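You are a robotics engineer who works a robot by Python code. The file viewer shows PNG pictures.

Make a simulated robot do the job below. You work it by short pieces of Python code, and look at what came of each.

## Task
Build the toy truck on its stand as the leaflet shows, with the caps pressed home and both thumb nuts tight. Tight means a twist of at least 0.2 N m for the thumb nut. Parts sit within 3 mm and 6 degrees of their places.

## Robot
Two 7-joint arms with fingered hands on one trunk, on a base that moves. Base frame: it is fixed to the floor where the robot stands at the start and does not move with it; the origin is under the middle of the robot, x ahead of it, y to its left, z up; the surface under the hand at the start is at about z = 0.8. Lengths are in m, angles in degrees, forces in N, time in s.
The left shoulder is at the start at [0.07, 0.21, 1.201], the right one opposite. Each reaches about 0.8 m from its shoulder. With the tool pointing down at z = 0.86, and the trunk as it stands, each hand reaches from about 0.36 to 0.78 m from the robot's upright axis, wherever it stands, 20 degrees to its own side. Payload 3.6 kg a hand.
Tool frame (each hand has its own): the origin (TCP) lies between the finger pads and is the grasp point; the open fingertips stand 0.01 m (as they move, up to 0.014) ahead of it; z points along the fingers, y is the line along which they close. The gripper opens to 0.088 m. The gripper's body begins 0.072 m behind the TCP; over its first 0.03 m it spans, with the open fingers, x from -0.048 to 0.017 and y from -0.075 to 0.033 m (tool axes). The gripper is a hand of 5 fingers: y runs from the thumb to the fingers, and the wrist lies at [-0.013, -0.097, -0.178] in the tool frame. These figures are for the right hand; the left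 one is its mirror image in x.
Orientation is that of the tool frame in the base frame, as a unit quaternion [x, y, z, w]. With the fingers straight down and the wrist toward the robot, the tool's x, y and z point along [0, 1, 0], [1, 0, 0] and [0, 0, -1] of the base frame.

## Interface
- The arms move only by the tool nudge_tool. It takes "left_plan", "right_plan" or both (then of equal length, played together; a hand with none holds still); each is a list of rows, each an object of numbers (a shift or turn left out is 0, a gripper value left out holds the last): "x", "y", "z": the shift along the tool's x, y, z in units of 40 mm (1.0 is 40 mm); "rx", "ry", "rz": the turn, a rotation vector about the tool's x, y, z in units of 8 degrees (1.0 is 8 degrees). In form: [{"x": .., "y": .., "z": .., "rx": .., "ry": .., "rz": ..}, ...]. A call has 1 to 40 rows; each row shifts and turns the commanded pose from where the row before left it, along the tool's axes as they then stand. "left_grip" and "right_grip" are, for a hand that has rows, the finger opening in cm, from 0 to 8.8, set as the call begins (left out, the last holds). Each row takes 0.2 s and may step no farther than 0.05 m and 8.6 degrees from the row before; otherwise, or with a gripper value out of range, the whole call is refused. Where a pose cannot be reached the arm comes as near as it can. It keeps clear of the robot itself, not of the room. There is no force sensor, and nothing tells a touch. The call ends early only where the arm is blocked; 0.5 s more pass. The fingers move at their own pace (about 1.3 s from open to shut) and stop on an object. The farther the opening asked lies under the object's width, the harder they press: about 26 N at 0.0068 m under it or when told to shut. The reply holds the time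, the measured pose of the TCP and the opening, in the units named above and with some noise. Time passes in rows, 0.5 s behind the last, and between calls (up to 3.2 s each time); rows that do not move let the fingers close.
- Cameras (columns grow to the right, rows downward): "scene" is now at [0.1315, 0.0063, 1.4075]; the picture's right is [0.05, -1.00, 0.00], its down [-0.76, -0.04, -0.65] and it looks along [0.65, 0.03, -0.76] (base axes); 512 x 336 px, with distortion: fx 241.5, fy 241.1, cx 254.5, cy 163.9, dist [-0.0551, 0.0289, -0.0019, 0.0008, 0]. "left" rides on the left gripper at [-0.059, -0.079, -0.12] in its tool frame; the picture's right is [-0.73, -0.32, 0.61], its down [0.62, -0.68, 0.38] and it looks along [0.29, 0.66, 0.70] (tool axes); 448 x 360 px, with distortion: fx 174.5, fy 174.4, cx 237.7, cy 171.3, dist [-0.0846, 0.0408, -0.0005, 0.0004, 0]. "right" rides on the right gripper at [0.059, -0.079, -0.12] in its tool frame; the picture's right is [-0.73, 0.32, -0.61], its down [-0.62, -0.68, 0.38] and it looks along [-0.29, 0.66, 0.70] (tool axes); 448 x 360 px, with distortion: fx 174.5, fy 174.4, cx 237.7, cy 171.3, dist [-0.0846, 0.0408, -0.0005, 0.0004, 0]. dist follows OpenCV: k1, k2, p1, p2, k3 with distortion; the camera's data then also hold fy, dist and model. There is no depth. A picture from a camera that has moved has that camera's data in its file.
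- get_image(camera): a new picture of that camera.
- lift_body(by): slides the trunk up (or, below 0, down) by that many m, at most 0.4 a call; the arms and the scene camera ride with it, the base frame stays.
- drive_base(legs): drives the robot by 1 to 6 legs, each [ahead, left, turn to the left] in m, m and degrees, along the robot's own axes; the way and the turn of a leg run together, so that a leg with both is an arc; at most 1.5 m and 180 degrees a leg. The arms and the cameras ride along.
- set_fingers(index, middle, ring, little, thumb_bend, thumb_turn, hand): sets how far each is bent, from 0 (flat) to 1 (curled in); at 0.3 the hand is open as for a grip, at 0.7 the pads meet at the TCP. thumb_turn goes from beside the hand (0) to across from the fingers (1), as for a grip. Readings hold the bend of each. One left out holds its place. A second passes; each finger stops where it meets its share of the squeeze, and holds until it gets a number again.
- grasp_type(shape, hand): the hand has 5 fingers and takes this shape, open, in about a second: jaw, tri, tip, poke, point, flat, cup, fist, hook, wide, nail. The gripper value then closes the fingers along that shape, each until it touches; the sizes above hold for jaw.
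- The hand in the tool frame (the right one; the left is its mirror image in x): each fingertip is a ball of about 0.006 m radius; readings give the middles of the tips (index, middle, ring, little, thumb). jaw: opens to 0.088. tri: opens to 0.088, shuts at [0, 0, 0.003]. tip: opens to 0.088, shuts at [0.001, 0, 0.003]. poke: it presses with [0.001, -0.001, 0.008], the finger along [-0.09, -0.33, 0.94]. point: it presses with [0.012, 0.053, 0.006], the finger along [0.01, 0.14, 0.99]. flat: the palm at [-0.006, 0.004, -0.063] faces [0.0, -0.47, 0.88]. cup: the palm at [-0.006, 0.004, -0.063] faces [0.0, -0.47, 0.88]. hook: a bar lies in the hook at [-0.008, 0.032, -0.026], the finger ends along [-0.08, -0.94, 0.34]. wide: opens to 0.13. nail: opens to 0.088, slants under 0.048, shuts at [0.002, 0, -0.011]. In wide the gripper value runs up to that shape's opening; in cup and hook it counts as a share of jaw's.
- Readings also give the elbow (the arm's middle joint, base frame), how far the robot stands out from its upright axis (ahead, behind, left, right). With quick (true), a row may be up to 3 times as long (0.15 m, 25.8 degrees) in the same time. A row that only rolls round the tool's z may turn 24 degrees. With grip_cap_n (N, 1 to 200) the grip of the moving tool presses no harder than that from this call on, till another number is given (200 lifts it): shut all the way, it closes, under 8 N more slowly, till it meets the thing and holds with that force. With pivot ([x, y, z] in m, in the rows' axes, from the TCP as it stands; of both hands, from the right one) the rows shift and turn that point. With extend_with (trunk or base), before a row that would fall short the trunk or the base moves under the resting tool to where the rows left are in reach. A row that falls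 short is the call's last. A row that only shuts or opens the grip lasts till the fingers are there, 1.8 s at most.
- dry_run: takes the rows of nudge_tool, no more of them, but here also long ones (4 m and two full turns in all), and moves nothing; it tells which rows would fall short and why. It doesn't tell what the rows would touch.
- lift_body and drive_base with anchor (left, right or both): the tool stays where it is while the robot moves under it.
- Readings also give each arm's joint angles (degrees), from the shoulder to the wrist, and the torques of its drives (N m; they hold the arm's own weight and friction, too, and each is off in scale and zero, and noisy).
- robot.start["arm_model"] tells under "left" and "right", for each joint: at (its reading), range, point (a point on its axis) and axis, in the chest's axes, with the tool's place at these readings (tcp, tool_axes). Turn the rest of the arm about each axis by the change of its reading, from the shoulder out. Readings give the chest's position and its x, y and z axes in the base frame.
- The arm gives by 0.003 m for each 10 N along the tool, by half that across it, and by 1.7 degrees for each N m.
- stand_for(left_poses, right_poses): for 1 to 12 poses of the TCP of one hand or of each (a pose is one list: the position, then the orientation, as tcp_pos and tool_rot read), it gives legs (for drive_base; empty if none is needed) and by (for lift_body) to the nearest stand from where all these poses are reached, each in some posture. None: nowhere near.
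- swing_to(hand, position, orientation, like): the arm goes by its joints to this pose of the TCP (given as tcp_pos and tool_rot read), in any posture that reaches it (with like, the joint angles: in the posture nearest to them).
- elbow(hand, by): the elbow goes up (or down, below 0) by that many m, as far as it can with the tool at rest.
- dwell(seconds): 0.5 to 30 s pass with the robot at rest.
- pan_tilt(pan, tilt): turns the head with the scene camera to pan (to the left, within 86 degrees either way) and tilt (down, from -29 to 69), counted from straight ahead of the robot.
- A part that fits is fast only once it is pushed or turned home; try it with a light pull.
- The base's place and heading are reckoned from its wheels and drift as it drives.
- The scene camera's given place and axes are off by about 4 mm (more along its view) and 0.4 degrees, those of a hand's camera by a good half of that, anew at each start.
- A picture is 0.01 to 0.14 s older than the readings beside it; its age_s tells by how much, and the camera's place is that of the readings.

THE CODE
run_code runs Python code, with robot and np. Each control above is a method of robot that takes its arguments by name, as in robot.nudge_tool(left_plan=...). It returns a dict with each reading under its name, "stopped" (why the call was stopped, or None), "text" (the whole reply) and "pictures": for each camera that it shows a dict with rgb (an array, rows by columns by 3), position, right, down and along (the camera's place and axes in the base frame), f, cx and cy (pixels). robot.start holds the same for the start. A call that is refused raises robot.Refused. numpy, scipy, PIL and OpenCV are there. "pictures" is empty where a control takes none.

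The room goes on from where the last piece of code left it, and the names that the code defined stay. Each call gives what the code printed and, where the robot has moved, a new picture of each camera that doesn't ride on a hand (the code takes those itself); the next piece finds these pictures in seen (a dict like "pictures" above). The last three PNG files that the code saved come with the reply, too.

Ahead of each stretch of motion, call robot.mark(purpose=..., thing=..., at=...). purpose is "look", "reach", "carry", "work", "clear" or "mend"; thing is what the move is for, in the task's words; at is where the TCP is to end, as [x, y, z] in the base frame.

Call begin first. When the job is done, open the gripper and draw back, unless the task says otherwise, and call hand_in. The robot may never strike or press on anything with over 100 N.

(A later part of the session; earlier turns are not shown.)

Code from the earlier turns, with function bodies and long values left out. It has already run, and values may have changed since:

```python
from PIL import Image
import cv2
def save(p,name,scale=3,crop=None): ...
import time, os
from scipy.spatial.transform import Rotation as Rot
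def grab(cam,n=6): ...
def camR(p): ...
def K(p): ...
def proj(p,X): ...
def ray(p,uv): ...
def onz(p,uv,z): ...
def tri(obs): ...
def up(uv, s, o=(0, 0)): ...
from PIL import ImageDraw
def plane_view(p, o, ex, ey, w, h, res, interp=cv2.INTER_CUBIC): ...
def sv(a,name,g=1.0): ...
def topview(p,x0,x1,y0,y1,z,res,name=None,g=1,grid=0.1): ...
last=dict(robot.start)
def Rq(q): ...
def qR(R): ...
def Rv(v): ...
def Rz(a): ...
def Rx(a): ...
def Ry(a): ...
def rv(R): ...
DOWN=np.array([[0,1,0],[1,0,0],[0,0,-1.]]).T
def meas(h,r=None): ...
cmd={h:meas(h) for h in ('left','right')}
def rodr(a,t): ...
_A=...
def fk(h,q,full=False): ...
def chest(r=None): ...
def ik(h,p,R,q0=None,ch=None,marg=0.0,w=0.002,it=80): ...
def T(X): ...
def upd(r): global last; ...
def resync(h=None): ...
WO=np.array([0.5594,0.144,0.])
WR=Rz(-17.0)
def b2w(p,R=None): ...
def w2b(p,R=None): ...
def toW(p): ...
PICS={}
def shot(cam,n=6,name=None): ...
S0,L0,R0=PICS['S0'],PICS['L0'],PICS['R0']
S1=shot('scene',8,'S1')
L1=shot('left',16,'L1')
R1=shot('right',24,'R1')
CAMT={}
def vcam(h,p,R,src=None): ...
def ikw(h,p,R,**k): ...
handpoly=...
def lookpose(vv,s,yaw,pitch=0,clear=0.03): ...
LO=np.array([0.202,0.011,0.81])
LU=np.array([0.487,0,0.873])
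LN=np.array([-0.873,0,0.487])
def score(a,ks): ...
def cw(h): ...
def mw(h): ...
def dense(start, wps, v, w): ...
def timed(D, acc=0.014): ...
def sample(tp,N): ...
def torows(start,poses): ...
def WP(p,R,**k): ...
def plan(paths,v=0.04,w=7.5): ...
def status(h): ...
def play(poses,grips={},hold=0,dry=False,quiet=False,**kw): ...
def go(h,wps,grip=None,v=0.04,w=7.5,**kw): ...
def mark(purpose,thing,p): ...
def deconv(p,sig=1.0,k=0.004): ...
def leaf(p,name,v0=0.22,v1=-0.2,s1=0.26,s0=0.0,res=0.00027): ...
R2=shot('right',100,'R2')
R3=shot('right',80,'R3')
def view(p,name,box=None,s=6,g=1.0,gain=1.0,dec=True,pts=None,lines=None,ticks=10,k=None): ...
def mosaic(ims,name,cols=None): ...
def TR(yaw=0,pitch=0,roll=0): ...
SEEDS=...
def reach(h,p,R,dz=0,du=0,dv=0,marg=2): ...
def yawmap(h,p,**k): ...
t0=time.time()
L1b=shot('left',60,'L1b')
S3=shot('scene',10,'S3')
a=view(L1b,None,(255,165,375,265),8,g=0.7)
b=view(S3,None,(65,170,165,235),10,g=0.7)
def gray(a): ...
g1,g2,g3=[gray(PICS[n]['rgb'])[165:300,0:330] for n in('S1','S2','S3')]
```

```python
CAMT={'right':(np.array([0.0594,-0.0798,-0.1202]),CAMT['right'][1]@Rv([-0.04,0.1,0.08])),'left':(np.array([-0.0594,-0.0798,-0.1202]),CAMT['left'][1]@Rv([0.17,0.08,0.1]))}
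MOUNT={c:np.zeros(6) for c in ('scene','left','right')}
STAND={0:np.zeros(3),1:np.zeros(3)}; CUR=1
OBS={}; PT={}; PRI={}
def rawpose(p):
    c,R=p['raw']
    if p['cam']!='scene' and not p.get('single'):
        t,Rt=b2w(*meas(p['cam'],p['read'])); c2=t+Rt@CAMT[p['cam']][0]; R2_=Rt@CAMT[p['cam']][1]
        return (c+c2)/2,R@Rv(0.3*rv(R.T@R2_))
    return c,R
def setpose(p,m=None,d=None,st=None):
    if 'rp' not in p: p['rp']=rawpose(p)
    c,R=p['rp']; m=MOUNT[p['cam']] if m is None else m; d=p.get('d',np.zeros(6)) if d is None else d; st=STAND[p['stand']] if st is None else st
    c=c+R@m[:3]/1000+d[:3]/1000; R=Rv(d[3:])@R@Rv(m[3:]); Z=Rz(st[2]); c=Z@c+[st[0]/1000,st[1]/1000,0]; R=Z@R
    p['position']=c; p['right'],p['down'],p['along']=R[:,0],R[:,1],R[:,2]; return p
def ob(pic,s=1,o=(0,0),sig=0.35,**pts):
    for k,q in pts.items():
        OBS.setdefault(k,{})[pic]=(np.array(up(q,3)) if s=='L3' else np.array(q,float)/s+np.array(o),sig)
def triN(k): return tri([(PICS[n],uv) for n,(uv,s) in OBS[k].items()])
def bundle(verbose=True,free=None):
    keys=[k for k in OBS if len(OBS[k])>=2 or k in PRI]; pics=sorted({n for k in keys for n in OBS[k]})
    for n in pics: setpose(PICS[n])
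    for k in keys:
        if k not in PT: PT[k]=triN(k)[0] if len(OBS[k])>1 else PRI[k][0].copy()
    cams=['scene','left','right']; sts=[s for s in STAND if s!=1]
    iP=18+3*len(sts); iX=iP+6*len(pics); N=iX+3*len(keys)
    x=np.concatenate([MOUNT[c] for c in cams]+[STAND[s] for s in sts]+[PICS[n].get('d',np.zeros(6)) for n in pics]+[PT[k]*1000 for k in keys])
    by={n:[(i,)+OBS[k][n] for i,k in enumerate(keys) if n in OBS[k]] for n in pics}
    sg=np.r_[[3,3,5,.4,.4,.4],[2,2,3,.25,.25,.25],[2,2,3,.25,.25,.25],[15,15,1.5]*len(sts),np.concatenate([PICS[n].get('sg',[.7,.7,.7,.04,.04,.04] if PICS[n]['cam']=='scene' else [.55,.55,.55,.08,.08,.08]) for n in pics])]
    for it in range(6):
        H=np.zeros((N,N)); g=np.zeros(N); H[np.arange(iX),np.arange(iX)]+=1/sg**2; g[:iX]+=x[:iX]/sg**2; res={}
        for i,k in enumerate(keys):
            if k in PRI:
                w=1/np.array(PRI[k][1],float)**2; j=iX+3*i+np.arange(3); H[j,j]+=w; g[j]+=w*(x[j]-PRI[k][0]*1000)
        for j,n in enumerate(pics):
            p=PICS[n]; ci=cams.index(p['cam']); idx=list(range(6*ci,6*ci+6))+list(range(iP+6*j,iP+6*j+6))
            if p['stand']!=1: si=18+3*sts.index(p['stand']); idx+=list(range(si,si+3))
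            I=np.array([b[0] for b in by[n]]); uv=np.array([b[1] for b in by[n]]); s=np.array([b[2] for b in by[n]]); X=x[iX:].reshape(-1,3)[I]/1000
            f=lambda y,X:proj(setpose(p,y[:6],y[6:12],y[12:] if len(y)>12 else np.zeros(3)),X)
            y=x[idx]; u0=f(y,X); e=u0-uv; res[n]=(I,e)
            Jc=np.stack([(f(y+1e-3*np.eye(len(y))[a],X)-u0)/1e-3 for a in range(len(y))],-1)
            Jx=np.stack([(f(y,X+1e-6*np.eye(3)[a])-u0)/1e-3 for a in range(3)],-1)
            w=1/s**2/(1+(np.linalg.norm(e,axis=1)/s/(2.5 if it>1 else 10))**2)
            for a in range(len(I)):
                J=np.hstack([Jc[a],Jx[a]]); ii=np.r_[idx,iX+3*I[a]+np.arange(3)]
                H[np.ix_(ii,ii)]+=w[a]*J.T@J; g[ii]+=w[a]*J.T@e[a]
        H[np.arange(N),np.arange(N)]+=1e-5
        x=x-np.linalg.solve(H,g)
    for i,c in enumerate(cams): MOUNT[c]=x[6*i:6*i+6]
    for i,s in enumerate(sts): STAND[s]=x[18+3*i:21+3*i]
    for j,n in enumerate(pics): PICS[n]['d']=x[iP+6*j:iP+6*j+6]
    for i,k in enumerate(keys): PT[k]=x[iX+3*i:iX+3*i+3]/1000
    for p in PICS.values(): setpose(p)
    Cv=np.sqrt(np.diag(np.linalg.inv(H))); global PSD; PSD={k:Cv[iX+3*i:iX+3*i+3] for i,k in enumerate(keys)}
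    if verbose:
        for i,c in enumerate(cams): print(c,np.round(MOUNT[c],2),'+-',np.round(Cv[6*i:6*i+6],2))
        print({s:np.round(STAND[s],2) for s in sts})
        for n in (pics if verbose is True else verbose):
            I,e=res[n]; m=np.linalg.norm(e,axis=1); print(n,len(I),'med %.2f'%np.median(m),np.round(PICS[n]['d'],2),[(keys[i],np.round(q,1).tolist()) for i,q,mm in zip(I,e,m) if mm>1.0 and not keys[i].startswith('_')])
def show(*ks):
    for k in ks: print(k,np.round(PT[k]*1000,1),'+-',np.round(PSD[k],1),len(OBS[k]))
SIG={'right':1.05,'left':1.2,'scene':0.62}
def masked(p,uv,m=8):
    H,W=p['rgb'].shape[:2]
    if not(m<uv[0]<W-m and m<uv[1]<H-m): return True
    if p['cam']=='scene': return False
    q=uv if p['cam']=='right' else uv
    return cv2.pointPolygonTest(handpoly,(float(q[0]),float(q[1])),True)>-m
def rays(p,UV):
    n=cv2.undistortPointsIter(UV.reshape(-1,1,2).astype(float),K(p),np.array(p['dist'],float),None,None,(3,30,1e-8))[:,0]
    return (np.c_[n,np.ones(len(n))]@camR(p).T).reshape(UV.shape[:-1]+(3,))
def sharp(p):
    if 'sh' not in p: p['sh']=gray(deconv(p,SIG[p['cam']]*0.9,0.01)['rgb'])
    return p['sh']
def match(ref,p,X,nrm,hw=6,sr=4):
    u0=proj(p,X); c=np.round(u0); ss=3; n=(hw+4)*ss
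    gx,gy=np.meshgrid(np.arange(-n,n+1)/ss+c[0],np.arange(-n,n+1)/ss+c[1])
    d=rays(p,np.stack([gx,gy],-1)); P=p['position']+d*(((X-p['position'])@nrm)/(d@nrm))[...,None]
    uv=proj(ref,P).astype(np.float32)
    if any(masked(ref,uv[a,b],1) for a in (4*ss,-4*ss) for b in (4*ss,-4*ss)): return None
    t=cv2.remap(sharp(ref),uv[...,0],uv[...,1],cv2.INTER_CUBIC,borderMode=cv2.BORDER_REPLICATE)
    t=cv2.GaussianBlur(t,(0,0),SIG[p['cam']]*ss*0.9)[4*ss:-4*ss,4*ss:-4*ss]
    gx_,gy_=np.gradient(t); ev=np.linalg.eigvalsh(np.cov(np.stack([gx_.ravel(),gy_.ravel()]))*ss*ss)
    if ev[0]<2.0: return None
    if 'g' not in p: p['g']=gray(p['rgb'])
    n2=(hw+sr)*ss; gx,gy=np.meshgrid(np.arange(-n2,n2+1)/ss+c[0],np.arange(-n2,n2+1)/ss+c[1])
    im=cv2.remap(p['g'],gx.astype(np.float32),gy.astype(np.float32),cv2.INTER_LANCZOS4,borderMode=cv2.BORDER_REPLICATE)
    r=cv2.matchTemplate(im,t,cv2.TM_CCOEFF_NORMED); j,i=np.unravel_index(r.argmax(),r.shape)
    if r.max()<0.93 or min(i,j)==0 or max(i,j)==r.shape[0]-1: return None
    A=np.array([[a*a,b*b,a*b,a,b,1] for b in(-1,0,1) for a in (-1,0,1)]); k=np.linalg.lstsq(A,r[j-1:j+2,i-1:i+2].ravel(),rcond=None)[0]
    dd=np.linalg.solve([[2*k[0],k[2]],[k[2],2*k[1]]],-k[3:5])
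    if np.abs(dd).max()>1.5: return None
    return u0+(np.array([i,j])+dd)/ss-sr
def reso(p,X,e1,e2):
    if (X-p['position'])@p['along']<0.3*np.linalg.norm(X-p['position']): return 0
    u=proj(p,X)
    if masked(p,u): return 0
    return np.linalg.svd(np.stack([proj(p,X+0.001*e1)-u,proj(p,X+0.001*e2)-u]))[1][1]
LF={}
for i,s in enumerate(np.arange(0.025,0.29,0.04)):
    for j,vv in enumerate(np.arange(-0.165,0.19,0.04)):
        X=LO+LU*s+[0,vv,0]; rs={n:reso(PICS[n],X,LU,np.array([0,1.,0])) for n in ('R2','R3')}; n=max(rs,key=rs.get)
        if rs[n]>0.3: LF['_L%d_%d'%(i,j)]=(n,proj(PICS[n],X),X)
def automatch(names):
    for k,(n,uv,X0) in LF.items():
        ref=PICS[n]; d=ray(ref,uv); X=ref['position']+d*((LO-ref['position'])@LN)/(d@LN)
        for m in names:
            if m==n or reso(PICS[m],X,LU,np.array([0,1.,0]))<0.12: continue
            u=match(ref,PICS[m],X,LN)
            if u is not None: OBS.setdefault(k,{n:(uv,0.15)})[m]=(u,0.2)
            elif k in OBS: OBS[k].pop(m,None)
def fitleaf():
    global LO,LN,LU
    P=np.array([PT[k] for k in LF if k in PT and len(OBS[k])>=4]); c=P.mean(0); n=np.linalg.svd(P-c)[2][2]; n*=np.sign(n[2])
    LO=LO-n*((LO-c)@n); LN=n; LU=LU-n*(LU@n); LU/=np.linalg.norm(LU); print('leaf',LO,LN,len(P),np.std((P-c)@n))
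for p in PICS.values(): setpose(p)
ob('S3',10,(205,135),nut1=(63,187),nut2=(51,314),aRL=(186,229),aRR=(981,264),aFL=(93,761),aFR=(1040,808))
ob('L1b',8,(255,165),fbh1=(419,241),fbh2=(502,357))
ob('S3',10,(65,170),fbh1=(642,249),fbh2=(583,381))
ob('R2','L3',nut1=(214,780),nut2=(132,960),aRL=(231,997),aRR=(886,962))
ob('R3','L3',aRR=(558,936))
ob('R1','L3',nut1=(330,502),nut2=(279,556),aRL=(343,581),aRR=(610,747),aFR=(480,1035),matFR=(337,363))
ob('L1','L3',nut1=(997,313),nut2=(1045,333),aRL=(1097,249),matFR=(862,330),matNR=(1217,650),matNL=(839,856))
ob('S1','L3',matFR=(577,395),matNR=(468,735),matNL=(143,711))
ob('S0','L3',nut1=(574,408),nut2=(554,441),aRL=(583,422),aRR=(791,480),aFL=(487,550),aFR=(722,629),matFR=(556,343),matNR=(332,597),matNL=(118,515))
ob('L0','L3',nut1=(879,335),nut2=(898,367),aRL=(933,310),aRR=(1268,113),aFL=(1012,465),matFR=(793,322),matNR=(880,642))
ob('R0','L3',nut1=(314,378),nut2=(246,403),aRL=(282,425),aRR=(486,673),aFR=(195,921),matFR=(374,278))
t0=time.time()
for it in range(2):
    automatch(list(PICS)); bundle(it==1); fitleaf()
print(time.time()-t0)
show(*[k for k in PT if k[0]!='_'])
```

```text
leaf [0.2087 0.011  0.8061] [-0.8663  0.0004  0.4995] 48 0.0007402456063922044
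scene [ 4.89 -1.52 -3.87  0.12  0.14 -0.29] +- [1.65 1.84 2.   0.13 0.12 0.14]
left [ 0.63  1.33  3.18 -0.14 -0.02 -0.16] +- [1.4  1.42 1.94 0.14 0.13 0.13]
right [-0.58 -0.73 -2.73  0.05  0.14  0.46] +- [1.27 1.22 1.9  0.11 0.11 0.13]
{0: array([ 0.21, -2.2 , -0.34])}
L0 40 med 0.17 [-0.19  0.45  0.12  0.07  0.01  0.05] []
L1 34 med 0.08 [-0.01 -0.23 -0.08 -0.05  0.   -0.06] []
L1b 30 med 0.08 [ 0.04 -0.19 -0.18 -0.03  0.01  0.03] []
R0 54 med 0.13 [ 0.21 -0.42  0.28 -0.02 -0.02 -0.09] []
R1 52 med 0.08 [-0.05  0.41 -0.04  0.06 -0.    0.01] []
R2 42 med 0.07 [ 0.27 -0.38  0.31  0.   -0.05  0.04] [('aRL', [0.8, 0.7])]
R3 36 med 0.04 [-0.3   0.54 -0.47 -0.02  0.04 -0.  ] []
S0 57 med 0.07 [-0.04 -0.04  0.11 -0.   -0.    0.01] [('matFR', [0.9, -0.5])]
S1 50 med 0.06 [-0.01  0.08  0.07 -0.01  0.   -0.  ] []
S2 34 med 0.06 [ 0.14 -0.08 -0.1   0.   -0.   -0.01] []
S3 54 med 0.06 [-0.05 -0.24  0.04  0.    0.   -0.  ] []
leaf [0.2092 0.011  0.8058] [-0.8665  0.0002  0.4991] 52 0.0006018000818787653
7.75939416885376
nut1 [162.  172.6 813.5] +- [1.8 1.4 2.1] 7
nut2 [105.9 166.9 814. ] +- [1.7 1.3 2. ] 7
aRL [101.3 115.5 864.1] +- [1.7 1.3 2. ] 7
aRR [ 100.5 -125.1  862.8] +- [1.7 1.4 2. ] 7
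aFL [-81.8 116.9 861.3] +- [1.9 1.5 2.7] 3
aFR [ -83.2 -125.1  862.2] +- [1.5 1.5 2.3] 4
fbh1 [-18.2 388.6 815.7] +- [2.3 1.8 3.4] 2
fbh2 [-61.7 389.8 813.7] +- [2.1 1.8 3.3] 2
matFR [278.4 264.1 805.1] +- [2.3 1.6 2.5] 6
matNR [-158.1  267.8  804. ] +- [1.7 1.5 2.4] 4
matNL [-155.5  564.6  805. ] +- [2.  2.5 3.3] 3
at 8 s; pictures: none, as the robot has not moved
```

```python
def masked(p,uv,m=8):
    H,W=p['rgb'].shape[:2]
    if not(m<uv[0]<W-m and m<uv[1]<H-m): return True
    if p['cam']=='scene': return False
    q=uv if p['cam']=='right' else (2*237.7-uv[0],uv[1])
    return cv2.pointPolygonTest(handpoly,(float(q[0]),float(q[1])),True)>-m or q[0]>440
def shot(cam,n=None,name=None):
    n=n or {'scene':5,'left':24,'right':24}[cam]
    p=toW(grab(cam,n)); p['t']=last['t']; p['read']={k:v for k,v in last.items() if k!='pictures'}
    p['raw']=(p['position'].copy(),camR(p)); p['stand']=CUR; p['cmd']={h:cw(h) for h in cmd}
    setpose(p)
    if name: PICS[name]=p; p['name']=name
    return p
def decd(p):
    if 'dec' not in p:
        p['dec']=deconv(p,{'right':1.0,'left':1.15,'scene':0.5}[p['cam']],{'right':0.004,'left':0.004,'scene':0.02}[p['cam']])['rgb']
    q=dict(p); q['rgb']=p['dec']; return q
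def ortho(p,c,ex,ey,w,h,res=0.0002,g=0.7,gain=1,lines=None,tick=0.01,lab=None):
    # view of the plane through c; right=ex, down=ey
    c=np.asarray(c,float);ex=np.asarray(ex,float);ey=np.asarray(ey,float); o=c-ex*w/2-ey*h/2
    a=plane_view(decd(p),o,ex,ey,w,h,res,cv2.INTER_LANCZOS4); a=255*(np.clip(a*gain,0,255)/255)**g
    im=Image.fromarray(a.astype(np.uint8)); d=ImageDraw.Draw(im); n=np.cross(ex,ey)
    def f(X):
        X=np.asarray(X,float); r=X-p['position']; Y=p['position']+r*((c-p['position'])@n)/(r@n); return ((Y-o)@ex/res,(Y-o)@ey/res)
    for e,L,hor in ((ex,w,1),(ey,h,0)):
        k=np.abs(e).argmax(); sgn=np.sign(e[k]); a0=o[k]; a1=o[k]+sgn*L
        for t in np.arange(np.ceil(min(a0,a1)/tick),np.floor(max(a0,a1)/tick)+1)*tick:
            q=(t-a0)*sgn/res
            if hor: d.line([(q,0),(q,6)],fill=(0,255,255)); d.text((q-8,7),'%d'%round(t*1000),fill=(0,255,255))
            else: d.line([(0,q),(6,q)],fill=(0,255,255)); d.text((8,q-5),'%d'%round(t*1000),fill=(0,255,255))
    cols=[(0,255,0),(255,0,255),(0,200,255),(255,255,0)]
    for L in (lines or []):
        cc=cols[0]
        if isinstance(L,tuple): L,cc=L[0],cols[L[1]]
        d.line([f(X) for X in L],fill=cc)
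    d.text((40,im.height-14),lab or p.get('name',''),fill=(255,255,0))
    return im
def top(p,c,w,h=None,**k): return ortho(p,c,[0,-1,0],[-1,0,0],w,h or w,**k)
mosaic([top(P,(-0.05,0.45,0.815),0.22,0.15,res=0.0003) for P in (L1b,S3,S0,L0)],'a.png',2)
mosaic([top(P,(0.11,-0.005,0.873),0.11,0.09,res=0.00022,g=0.55) for P in (R2,R3,R1,S3,R0,L0)],'b.png',3)
```

```text
at 8 s; pictures: a.png, b.png
```

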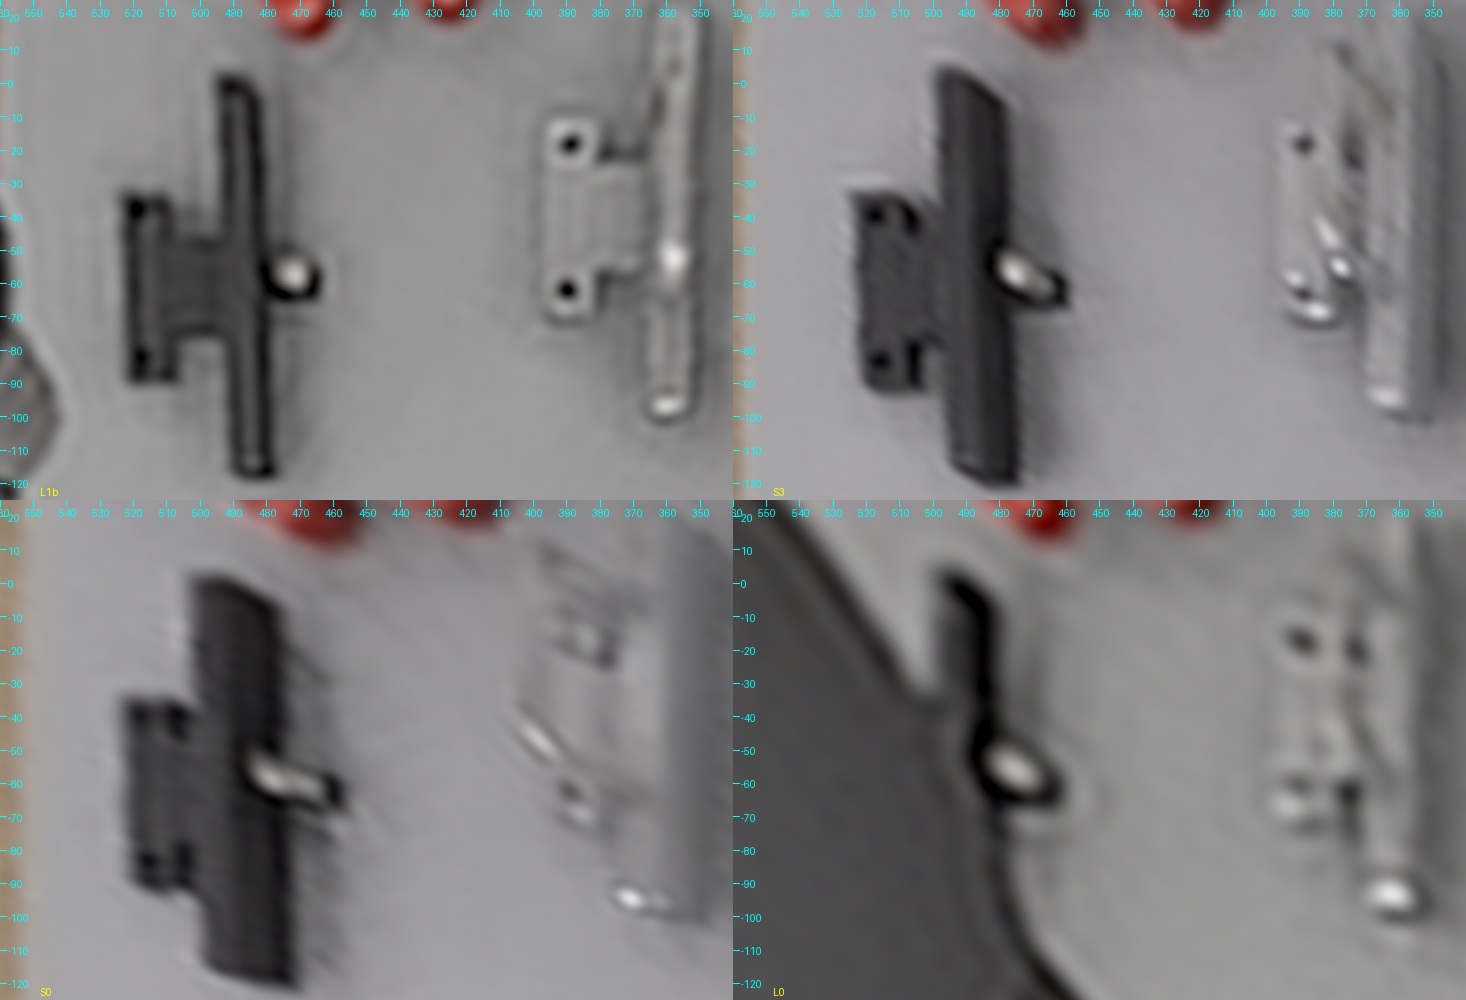

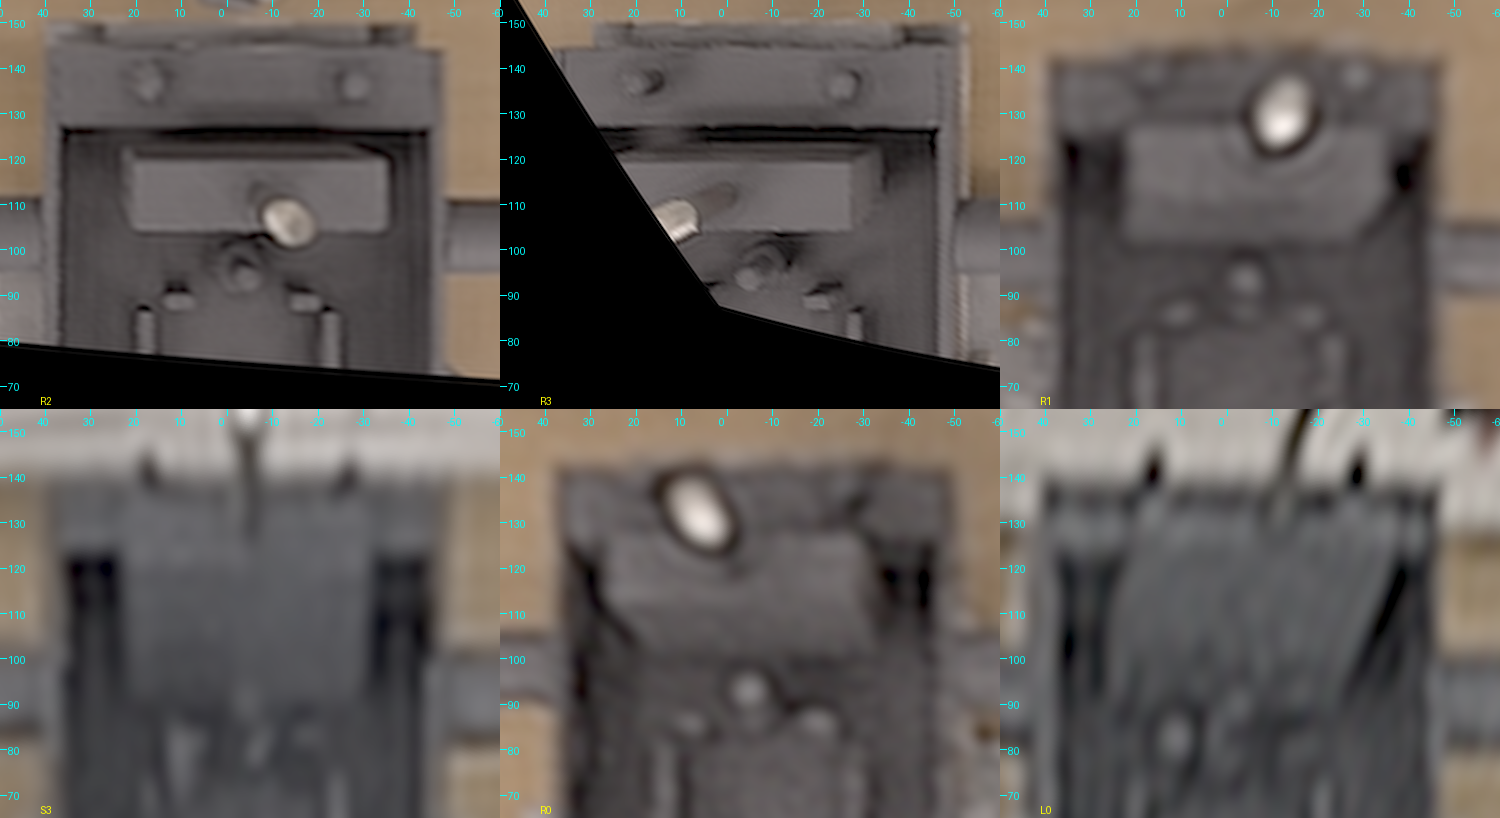

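```python
g=np.array([-0.023,0.4873,0.815])
for y in (-88,):
    for dz in (0,-0.05,-0.1):
        for zz in (0,0.08):
            print(y,dz,zz,ikw('left',g+[0,0,zz],TR(y),ch=(chest()[0]+[0,0,dz],chest()[1])),reach('left',g+[0,0,zz],TR(y),dz=dz))
print(cw('left')[0],last['left_joint angles'])
r=go('left',[WP(g+[0,0,0.08],TR(-88)),WP(g,TR(-88))],dry=True)
```

```text
-88 0 0 (array([ -66.,  119.,   15.,   74.,  164.,  -47., -124.]), np.float64(56.9), np.float64(13.3), array([-0.29,  0.47,  1.24])) None
-88 0 0.08 (array([ -66.,  121.,   21.,   63.,  164.,  -64., -121.]), np.float64(25.1), np.float64(7.1), array([-0.28,  0.47,  1.24])) None
-88 -0.05 0 (array([ -66.,  120.,   19.,   67.,  164.,  -58., -122.]), np.float64(35.4), np.float64(9.4), array([-0.29,  0.47,  1.19])) None
-88 -0.05 0.08 (array([ -66.,  122.,   25.,   56.,  164.,  -75., -119.]), np.float64(11.5), np.float64(3.4), array([-0.28,  0.46,  1.2 ])) None
-88 -0.1 0 (array([ -66.,  121.,   22.,   61.,  164.,  -68., -120.]), np.float64(19.2), np.float64(5.6), array([-0.28,  0.47,  1.15])) None
-88 -0.1 0.08 (array([ -66.,  119.,   36.,   54.,  155.,  -81., -112.]), np.float64(6.6), np.float64(3.2), array([-0.29,  0.47,  1.15])) None
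[-0.1226  0.4102  1.1287] [-56.9, 78.6, 83.1, 125.6, 84.4, -80.8, 24.6]
15 rows: left hand would fall short: row 11, 12, 13, 14, 15 (row 11: joint 1, 5 at its end (1 is at the shoulder); short by 0.012 m and 4.0 degrees; no clear posture reaches the last pose from here; it does with the base 0.1 m ahead and 0.0 to the left; it does with the tool turned by [8.0, -13.0, 0.0] degrees about the base axes; with extend_with the robot looks for a place from which the rows are in reach)
left fingertips at the last pose, as now bent (base frame): [[0.66, 0.572, 0.813], [0.674, 0.567, 0.812], [0.687, 0.564, 0.815], [0.7, 0.562, 0.831], [0.691, 0.666, 0.814]]
at 8 s; pictures: scene
```

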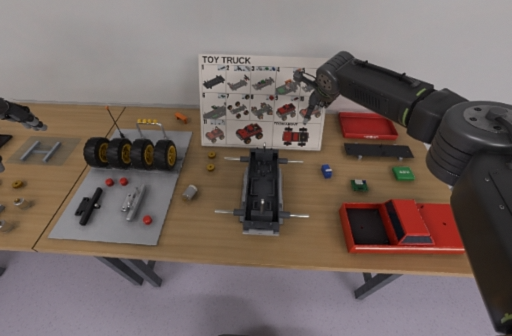

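```python
def PQ(p,R):
    p,R=w2b(np.array(p,float),R); return [float(x) for x in np.r_[p,qR(R)]]
Lp=[PQ((-0.023,0.487,0.815),TR(-88)),PQ((-0.023,0.487,0.9),TR(-88)),PQ((0.167,0.031,0.875),TR(0)),PQ((-0.085,0.36,0.815),TR(90)),PQ((-0.15,0.04,0.875),TR(0)),PQ((-0.15,0.04,0.93),TR(0)),PQ((0,0.21,0.815),TR(-115)),PQ((0.075,0,0.865),TR(0))]
Rp=[PQ((0.1,-0.45,0.815),TR(0)),PQ((0.02,0,0.86),TR(0)),PQ((0.1,-0.2,0.82),TR(-85)),PQ((-0.045,0,0.865),TR(0)),PQ((0.2,-0.39,0.82),TR(0)),PQ((0.01,0,0.9),TR(90))]
print(robot.stand_for(left_poses=Lp)['text'])
print(robot.stand_for(left_poses=Lp,right_poses=Rp)['text'])
print(robot.stand_for(left_poses=Lp+[PQ((0.33,0.32,0.83),TR(-45))],right_poses=Rp)['text'])
print(robot.stand_for(left_poses=Lp+[PQ((0.33,0.32,0.83),TR(-45,20)),PQ((0.23,0.41,0.88),TR(0)),PQ((0.22,0.52,0.85),TR(0))],right_poses=Rp)['text'])
mosaic([top(P,(0.33,0.33,0.82),0.12,0.12,res=0.0003) for P in (L1b,R1,S3,R0,S0,L0)],'a.png',3)
mosaic([top(P,(0.0,0.21,0.815),0.09,0.09,res=0.00025) for P in (L1b,L0,S3,S0)],'b.png',4)
```

```text
legs: [[0.075, 0.075, 0.0]]
by: -0.1
legs: [[0.075, 0.075, 0.0]]
by: -0.2
legs: None
by: None
legs: None
by: None
at 8 s; pictures: scene, a.png, b.png
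```

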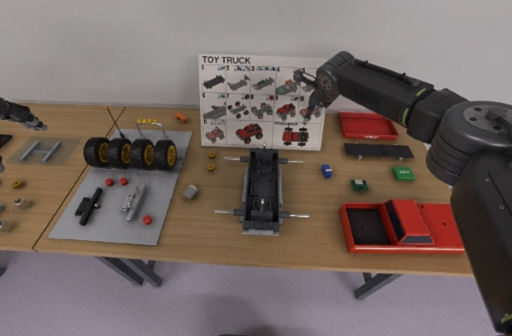

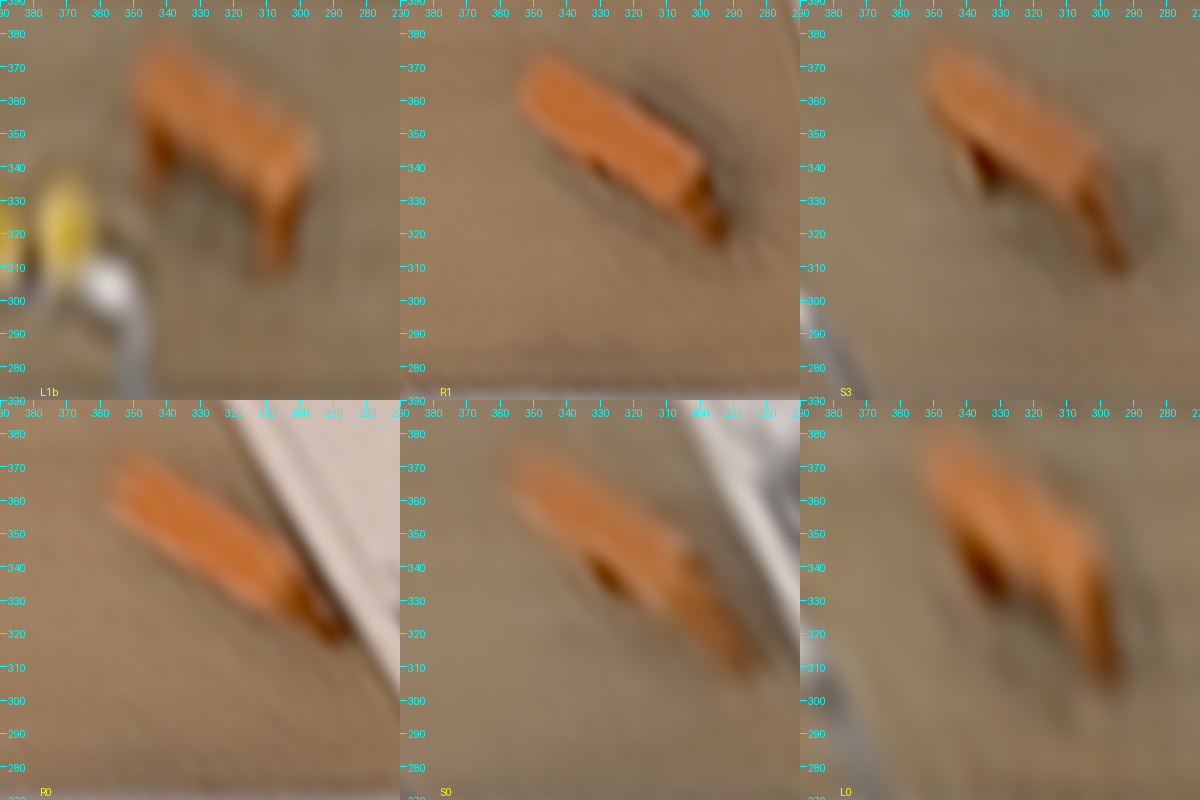

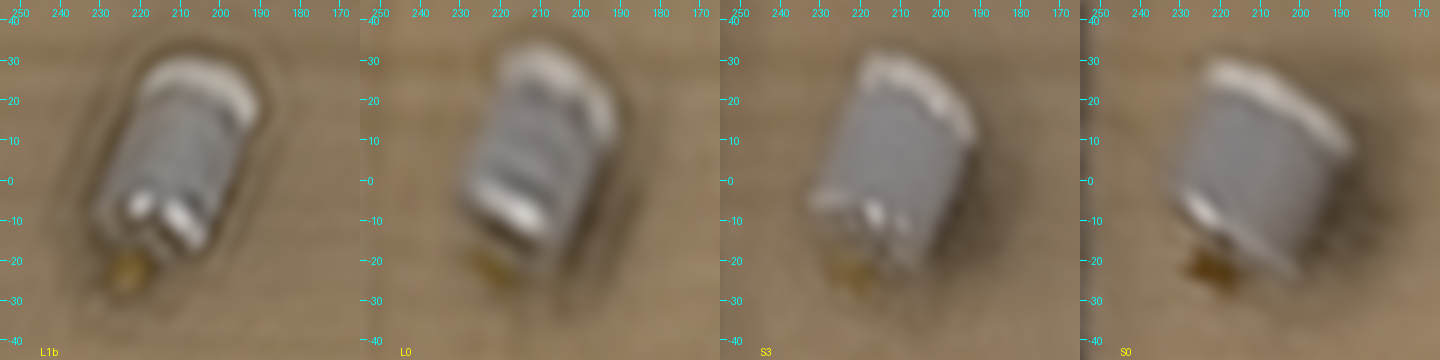

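```python
NS=[[60,30,-60,90,60,-50,50],[88,20,-100,70,70,-60,65],[30,40,-20,100,0,-30,0],[70,60,-90,90,100,-50,150]]
def reach(h,p,R,dz=0,du=0,dv=0,marg=4,seeds=None):
    c,Rc=chest(); ch=(c+[0,0,dz]+WR@np.array([du,dv,0]),Rc)
    for s in (seeds or NS):
        k=ikw(h,np.array(p,float),R,q0=s,ch=ch,marg=marg,it=60)
        if k[1]<1 and k[2]<1: return k
    return None
keyL={'rb':((-0.023,0.487,0.815),TR(-88)),'rbup':((-0.023,0.487,0.92),TR(-88)),'rpl':((0.167,0.031,0.875),TR(0)),'fb':((-0.085,0.36,0.815),TR(90)),'fpl':((-0.15,0.04,0.875),TR(0)),'fplup':((-0.15,0.04,0.95),TR(0)),'mot':((0,0.21,0.815),TR(-111)),'motpl':((0.075,0,0.865),TR(0))}
keyR={'bat':((0.1,-0.45,0.815),TR(0)),'batpl':((0.02,0,0.86),TR(0)),'ser':((0.1,-0.2,0.82),TR(-85)),'serpl':((-0.045,0,0.865),TR(0)),'deck':((0.2,-0.39,0.82),TR(0)),'deckpl':((0.01,0,0.95),TR(90))}
for du,dv,dz in [(0.075,0.075,-0.1),(0.08,0.0,-0.1),(0.08,0.03,-0.12)]:
    print(du,dv,dz)
    for h,ks in (('left',keyL),('right',keyR)):
        for n,(p,R) in ks.items():
            k=reach(h,p,R,dz,du,dv); print('  ',n,None if k is None else (k[0].astype(int).tolist(),k[3].tolist()))
```

```text
0.075 0.075 -0.1
   rb ([46, 79, -58, 85, 121, -76, -91], [-0.3, 0.58, 1.05])
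   rbup None
   rpl ([89, 8, -98, 76, 55, -70, 77], [-0.07, 0.3, 1.09])
   fb None
   fpl ([126, -9, -118, 138, 69, -73, 151], [-0.12, 0.21, 1.27])
   fplup ([139, -1, -109, 138, 84, -68, 139], [-0.17, 0.25, 1.33])
   mot ([67, 49, -78, 99, 108, -70, -69], [-0.16, 0.5, 1.02])
   motpl ([100, 5, -112, 94, 60, -71, 101], [-0.07, 0.28, 1.15])
   bat ([50, 73, -57, 74, 84, -44, -4], [-0.28, -0.42, 1.04])
   batpl ([101, 34, -115, 125, 48, -73, 102], [-0.11, -0.28, 1.14])
   ser ([110, 25, -143, 89, 87, -77, 144], [-0.1, -0.25, 1.18])
   serpl ([111, 30, -124, 138, 48, -75, 118], [-0.11, -0.27, 1.19])
   deck ([64, 52, -60, 54, 74, -50, -3], [-0.19, -0.36, 1.02])
   deckpl ([83, 45, -76, 107, 106, -68, -31], [-0.14, -0.33, 1.08])
0.08 0.0 -0.1
   rb ([100, 77, -125, 69, 139, -77, -111], [-0.27, 0.51, 1.1])
   rbup None
   rpl ([88, 22, -97, 88, 53, -70, 75], [-0.07, 0.3, 1.09])
   fb None
   fpl None
   fplup None
   mot ([68, 59, -80, 98, 114, -73, -80], [-0.19, 0.46, 1.04])
   motpl ([100, 19, -112, 107, 55, -71, 100], [-0.07, 0.28, 1.14])
   bat ([50, 74, -60, 90, 69, -45, 18], [-0.28, -0.5, 1.04])
   batpl ([107, 16, -119, 118, 55, -71, 112], [-0.08, -0.27, 1.17])
   ser ([110, 13, -143, 87, 96, -77, 149], [-0.08, -0.26, 1.19])
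   serpl ([115, 11, -123, 130, 57, -72, 128], [-0.09, -0.24, 1.21])
   deck ([63, 53, -64, 70, 64, -52, 17], [-0.19, -0.44, 1.02])
   deckpl ([84, 34, -78, 105, 101, -65, -22], [-0.1, -0.36, 1.08])
0.08 0.03 -0.12
   rb ([95, 81, -112, 78, 133, -77, -101], [-0.29, 0.54, 1.08])
   rbup ([-25, 116, -1, 81, 157, -77, -108], [-0.28, 0.52, 1.19])
   rpl ([94, 17, -100, 84, 58, -70, 77], [-0.07, 0.3, 1.1])
   fb None
   fpl None
   fplup None
   mot ([71, 56, -80, 100, 114, -72, -74], [-0.18, 0.48, 1.02])
   motpl ([105, 13, -113, 103, 61, -70, 101], [-0.07, 0.28, 1.15])
   bat ([52, 76, -59, 86, 76, -47, 10], [-0.29, -0.47, 1.03])
   batpl ([109, 23, -118, 122, 56, -71, 109], [-0.09, -0.28, 1.16])
   ser ([114, 19, -143, 91, 93, -77, 146], [-0.09, -0.26, 1.18])
   serpl ([118, 18, -123, 134, 57, -72, 124], [-0.1, -0.25, 1.21])
   deck ([65, 55, -63, 67, 68, -53, 10], [-0.19, -0.42, 1.01])
   deckpl ([87, 38, -77, 106, 105, -67, -24], [-0.11, -0.35, 1.07])
at 8 s; pictures: none, as the robot has not moved
```

```python
Z0={}
for h in ('left','right'):
    p,R,pts,axs=fk(h,np.zeros(7),True); print(h,np.round(axs,2).tolist(),p,R)
    Z0[h]=dict(S=pts[1],E=pts[3],W=pts[5],p=p,R=R,ax=np.round(axs))
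def ikall(h,p,R,ch=None,n=120):
    # p,R in W; returns all solutions over the elbow's swivel
    c,Rc=ch or chest(); p,R=w2b(np.asarray(p,float),R); p=Rc.T@(p-c); R=Rc.T@R; Z=Z0[h]; ax=Z['ax']
    Rt=R@Z['R'].T; Wp=p+Rt@(Z['W']-Z['p']); d=Wp-Z['S']; L=np.linalg.norm(d)
    a=Z['E']-Z['S']; b=Z['W']-Z['E']; A=a@b; B=a@np.cross(ax[3],b); Cc=(L*L-a@a-b@b)/2
    if abs(Cc)>np.hypot(A,B): return np.zeros((0,7)),np.zeros((0,3))
    q4=np.arctan2(B,A)+np.arccos(Cc/np.hypot(A,B)); R4=rodr(ax[3],q4); w0=a+R4@b
    R0_=Rot.align_vectors([d/L],[w0/np.linalg.norm(w0)])[0]
    Rs=Rot.from_rotvec(np.linspace(0,2*np.pi,n,endpoint=False)[:,None]*d/L)*R0_
    e=np.degrees(Rs.as_euler('YXZ')); sg=np.array([ax[0][1],ax[1][0],ax[2][2]])
    sA=e*sg; sB=np.c_[e[:,0]+180,180-e[:,1],e[:,2]+180]*sg
    Rw=(Rs*Rot.from_matrix(R4)).inv()*Rot.from_matrix(Rt)
    k6=np.abs(ax[5]).argmax(); f=np.degrees(Rw.as_euler('ZYZ' if k6==1 else 'ZXZ')); sg=np.array([ax[4][2],ax[5][k6],ax[6][2]])
    wA=f*sg; wB=np.c_[f[:,0]+180,-f[:,1],f[:,2]+180]*sg
    Q=np.concatenate([np.c_[s,np.full(n,np.degrees(q4)),w] for s in (sA,sB) for w in (wA,wB)]); Q=(Q+180)%360-180
    El=np.tile((Rs.apply(a)+Z['S'])@Rc.T+c,(4,1)); El=(El-WO)@WR
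    return Q,El
import warnings; warnings.filterwarnings('ignore')
def stand(du=0,dv=0,dz=0,dy=0):
    c,Rc=chest(); return (c+[0,0,dz]+WR@np.array([du,dv,0]),Rz(dy)@Rc)
def best(h,p,R,ch=None,nat=True):
    Q,El=ikall(h,p,R,ch)
    if not len(Q): return -99,None,None
    rng=_A[h]['rng']; m=np.minimum(Q-rng[:,0],rng[:,1]-Q); m[:,3]=np.minimum(m[:,3],Q[:,3]-20); m=m.min(1)
    if nat: m[(Q[:,5]>0)|(Q[:,1]>90)]=-90
    i=m.argmax(); return round(float(m[i])),Q[i].round().astype(int).tolist(),El[i].round(2).tolist()
print(best('right',*mw('right')),last['right_joint angles'])
m,q,e=best('left',*keyL['mot']); print(m,q,e); c,Rc=chest(); f,Rf=fk('left',q); print(b2w(Rc@f+c))
for st in [(0,0,0),(0.05,0,0),(0.08,0,0),(0.08,0.05,0),(0.05,0.08,0),(0.08,0.08,0),(0.08,0.08,-0.04),(0.05,0.15,0)]:
    print(st,{n:best('left',p,R,stand(*st))[0] for n,(p,R) in keyL.items()},{n:best('right',p,R,stand(*st))[0] for n,(p,R) in keyR.items()})
```

```text
left [[0.0, -1.0, -0.0], [1.0, -0.0, 0.0], [-0.0, -0.0, 1.0], [-0.0, -1.0, -0.0], [-0.0, -0.0, 1.0], [0.0, -1.0, -0.0], [-0.0, -0.0, 1.0]] [ 0.0394  0.1972 -0.7978] [[ 0.0001  0.7999 -0.6002]
 [ 1.      0.0008  0.0012]
 [ 0.0015 -0.6002 -0.7999]]
right [[0.0, -1.0, -0.0], [-1.0, -0.0, -0.0], [0.0, 0.0, -1.0], [0.0, -1.0, -0.0], [0.0, 0.0, -1.0], [0.0, -1.0, -0.0], [0.0, 0.0, -1.0]] [ 0.0395 -0.1983 -0.7984] [[ 0.      0.8001 -0.5999]
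 [ 1.      0.0008  0.0011]
 [ 0.0014 -0.5999 -0.8001]]
(30, [95, 16, -114, 50, 87, -49, 65], [-0.15, -0.27, 1.21]) [89.3, 19.2, -100.6, 52.0, 74.5, -54.9, 65.0]
19 [82, 36, -120, 62, 144, -62, -110] [-0.19, 0.37, 1.15]
[-0.      0.2085  0.816 ]
(0, 0, 0) {'rb': -99, 'rbup': -2, 'rpl': 30, 'fb': 4, 'fpl': 8, 'fplup': 6, 'mot': 19, 'motpl': 27} {'bat': 33, 'batpl': 22, 'ser': 6, 'serpl': 17, 'deck': -99, 'deckpl': 36}
(0.05, 0, 0) {'rb': 7, 'rbup': 4, 'rpl': 30, 'fb': 0, 'fpl': 5, 'fplup': -2, 'mot': 26, 'motpl': 23} {'bat': 51, 'batpl': 18, 'ser': 6, 'serpl': 13, 'deck': 23, 'deckpl': 39}
(0.08, 0, 0) {'rb': 11, 'rbup': 5, 'rpl': 27, 'fb': -1, 'fpl': 2, 'fplup': -6, 'mot': 28, 'motpl': 20} {'bat': 55, 'batpl': 16, 'ser': 6, 'serpl': 12, 'deck': 38, 'deckpl': 40}
(0.08, 0.05, 0) {'rb': 19, 'rbup': 11, 'rpl': 27, 'fb': -4, 'fpl': 5, 'fplup': 3, 'mot': 31, 'motpl': 20} {'bat': 49, 'batpl': 15, 'ser': 7, 'serpl': 10, 'deck': 27, 'deckpl': 38}
(0.05, 0.08, 0) {'rb': 20, 'rbup': 13, 'rpl': 24, 'fb': -4, 'fpl': 7, 'fplup': 11, 'mot': 30, 'motpl': 21} {'bat': 31, 'batpl': 19, 'ser': 8, 'serpl': 13, 'deck': -99, 'deckpl': 36}
(0.08, 0.08, 0) {'rb': 23, 'rbup': 14, 'rpl': 25, 'fb': -4, 'fpl': 4, 'fplup': 8, 'mot': 32, 'motpl': 20} {'bat': 42, 'batpl': 16, 'ser': 7, 'serpl': 9, 'deck': 18, 'deckpl': 37}
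(0.08, 0.08, -0.04) {'rb': 20, 'rbup': 9, 'rpl': 25, 'fb': -5, 'fpl': 6, 'fplup': 6, 'mot': 31, 'motpl': 20} {'bat': 48, 'batpl': 16, 'ser': 6, 'serpl': 9, 'deck': 27, 'deckpl': 35}
(0.05, 0.15, 0) {'rb': 28, 'rbup': 21, 'rpl': 9, 'fb': -3, 'fpl': 3, 'fplup': 6, 'mot': 33, 'motpl': 13} {'bat': -99, 'batpl': 21, 'ser': 10, 'serpl': 14, 'deck': -99, 'deckpl': 32}
at 8 s; pictures: none, as the robot has not moved
```

```python
opts={'L90':('left',[((-0.085,0.36,0.815),TR(90)),((-0.085,0.36,0.9),TR(90)),((-0.15,0.04,0.875),TR(0)),((-0.15,0.04,0.93),TR(0))]),
'L-90':('left',[((0.005,0.36,0.815),TR(-90)),((0.005,0.36,0.9),TR(-90)),((-0.15,-0.05,0.875),TR(180)),((-0.15,-0.05,0.93),TR(180))]),
'L-90b':('left',[((-0.085,0.36,0.815),TR(-90)),((-0.085,0.36,0.9),TR(-90)),((-0.15,0.04,0.875),TR(180)),((-0.15,0.04,0.93),TR(180))]),
'R90':('right',[((0.005,0.36,0.815),TR(90)),((0.005,0.36,0.9),TR(90)),((-0.15,-0.05,0.875),TR(0)),((-0.15,-0.05,0.93),TR(0))]),
'rb':('left',[keyL['rb'],((-0.023,0.487,0.88),TR(-88)),keyL['rpl']]),
'serR':('right',[keyR['ser'],((0.1,-0.2,0.9),TR(-85)),keyR['serpl']]),
'serR2':('right',[((0.1,-0.2,0.82),TR(95)),((-0.045,0,0.865),TR(180))]),
'serL':('left',[keyR['ser'],keyR['serpl']])}
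for st in [(0,0,0),(0.04,0.03,0),(0.04,0.06,0),(0.06,0.03,0),(0.03,0.08,0),(0.06,0.06,0.03),(0.06,0.06,0)]:
    print(st,{n:[best(h,p,R,stand(*st))[0] for p,R in L] for n,(h,L) in opts.items()})
for n in ('R90','L-90','L-90b','rb'):
    h,L=opts[n]; print(n,[best(h,p,R,stand(0.05,0.05,0)) for p,R in L])
```

```text
(0, 0, 0) {'L90': [4, -1, 8, 7], 'L-90': [15, 14, 13, 9], 'L-90b': [26, 20, 14, 12], 'R90': [-99, -99, 8, 6], 'rb': [-99, -3, 30], 'serR': [6, 4, 17], 'serR2': [-99, -4], 'serL': [-99, 17]}
(0.04, 0.03, 0) {'L90': [2, -3, 8, 5], 'L-90': [25, 22, 15, 13], 'L-90b': [32, 24, 18, 17], 'R90': [-99, -99, 2, -4], 'rb': [11, 10, 30], 'serR': [7, 5, 13], 'serR2': [15, 6], 'serL': [-99, 15]}
(0.04, 0.06, 0) {'L90': [-1, -2, 10, 10], 'L-90': [28, 24, 11, 11], 'L-90b': [34, 26, 18, 15], 'R90': [-99, -99, -1, -7], 'rb': [16, 15, 26], 'serR': [8, 5, 14], 'serR2': [11, 7], 'serL': [-99, 15]}
(0.06, 0.03, 0) {'L90': [-1, -5, 7, 3], 'L-90': [27, 22, 16, 16], 'L-90b': [33, 23, 19, 18], 'R90': [-99, -99, -1, -7], 'rb': [14, 12, 29], 'serR': [7, 4, 12], 'serR2': [19, 9], 'serL': [-99, 14]}
(0.03, 0.08, 0) {'L90': [-1, -1, 10, 12], 'L-90': [28, 25, 8, 8], 'L-90b': [35, 29, 16, 14], 'R90': [-99, -99, 0, -7], 'rb': [18, 16, 22], 'serR': [9, 6, 14], 'serR2': [-99, 5], 'serL': [-99, 16]}
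(0.06, 0.06, 0.03) {'L90': [-3, -3, 6, 9], 'L-90': [30, 27, 13, 13], 'L-90b': [38, 30, 19, 19], 'R90': [-99, -13, 1, -7], 'rb': [18, 17, 27], 'serR': [8, 6, 11], 'serR2': [15, 9], 'serL': [-99, 13]}
(0.06, 0.06, 0) {'L90': [-4, -3, 8, 8], 'L-90': [30, 25, 13, 13], 'L-90b': [36, 27, 19, 18], 'R90': [-99, -7, -3, -10], 'rb': [19, 16, 27], 'serR': [7, 4, 11], 'serR2': [16, 9], 'serL': [-99, 14]}
R90 [(-99, None, None), (-99, None, None), (-1, [-29, -20, -19, 145, -26, -81, -6], [-0.52, -0.04, 0.94]), (-7, [134, -11, -153, 151, 30, -58, 177], [-0.17, -0.09, 1.39])]
L-90 [(28, [77, 59, -111, 77, 135, -53, -98], [-0.22, 0.51, 1.15]), (23, [94, 65, -119, 86, 135, -58, -89], [-0.24, 0.53, 1.2]), (13, [93, -9, -122, 80, 140, -68, -113], [-0.1, 0.19, 1.2]), (13, [104, -10, -124, 84, 150, -68, -115], [-0.11, 0.18, 1.26])]
L-90b [(34, [72, 75, -108, 99, 124, -47, -91], [-0.29, 0.55, 1.16]), (26, [93, 81, -116, 108, 123, -55, -81], [-0.32, 0.56, 1.19]), (19, [98, 5, -127, 96, 138, -62, -116], [-0.09, 0.26, 1.23]), (17, [108, 5, -128, 100, 146, -64, -118], [-0.1, 0.26, 1.28])]
rb [(16, [78, 65, -117, 62, 146, -65, -117], [-0.25, 0.53, 1.16]), (13, [96, 70, -128, 71, 145, -68, -110], [-0.27, 0.54, 1.2]), (28, [86, 5, -115, 64, 57, -52, 81], [-0.09, 0.26, 1.17])]
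at 8 s; pictures: none, as the robot has not moved
```

```python
def vcam(h,p,R):
    q=dict(R1 if h=='right' else L1); t,Rc=CAMT[h]; m=MOUNT[h]; M=R@Rc; q['position']=p+R@t+M@m[:3]/1000; M=M@Rv(m[3:])
    q['right'],q['down'],q['along']=M[:,0],M[:,1],M[:,2]; return q
CHP=[(0.17,-0.005,0.875),(0.137,0.02,0.87),(0.07,0,0.85),(-0.045,0,0.85),(-0.118,-0.03,0.87),(-0.15,0,0.875)]
for p,a in [((0.08,-0.2,0.96),(80,0)),((0.08,-0.2,0.95),(90,10)),((0.1,-0.18,0.95),(90,0)),((0.09,-0.19,0.94),(100,10)),((0.11,-0.17,0.94),(85,10,-15)),((0.11,-0.17,0.94),(85,10,15))]:
    q=vcam('right',np.array(p),TR(*a)); print(p,a,q['position'],[(proj(q,X).astype(int).tolist(),bool(masked(q,proj(q,X)))) for X in CHP],best('right',p,TR(*a),stand(0.05,0.05,0)))
```

```text
(0.08, -0.2, 0.96) (80, 0) [ 0.0057 -0.2694  1.082 ] [([261, 149], True), ([249, 134], False), ([217, 127], False), ([164, 89], False), ([112, 56], False), ([101, 28], False)] (25, [101, 51, -119, 78, 139, -55, -74], [-0.19, -0.38, 1.23])
(0.08, -0.2, 0.95) (90, 10) [ 0.0189 -0.3012  1.0561] [([262, 173], True), ([251, 158], True), ([220, 148], False), ([175, 109], False), ([136, 76], False), ([132, 56], False)] (15, [91, 49, -110, 67, 149, -66, -93], [-0.18, -0.38, 1.19])
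(0.1, -0.18, 0.95) (90, 0) [ 0.0389 -0.2613  1.072 ] [([266, 162], True), ([256, 145], False), ([222, 133], False), ([173, 90], False), ([126, 51], False), ([122, 27], False)] (18, [97, 42, -118, 66, 144, -63, -86], [-0.16, -0.35, 1.22])
(0.09, -0.19, 0.94) (100, 10) [ 0.0474 -0.3003  1.0461] [([271, 185], True), ([261, 169], True), ([231, 155], False), ([191, 113], False), ([157, 78], False), ([157, 61], False)] (6, [92, 40, -119, 55, 157, -75, -105], [-0.15, -0.34, 1.2])
(0.11, -0.17, 0.94) (85, 10, -15) [ 0.0113 -0.2595  1.0264] [([236, 158], True), ([226, 139], False), ([192, 122], False), ([137, 60], False), ([56, -29], True), ([31, -94], True)] (33, [80, 54, -94, 79, 131, -47, -86], [-0.2, -0.39, 1.16])
(0.11, -0.17, 0.94) (85, 10, 15) [ 0.0737 -0.2705  1.0575] [([262, 169], True), ([247, 155], True), ([211, 152], False), ([155, 124], False), ([105, 100], False), ([99, 83], False)] (-2, [88, 29, -122, 36, 166, -83, -91], [-0.12, -0.29, 1.18])
at 8 s; pictures: none, as the robot has not moved
```

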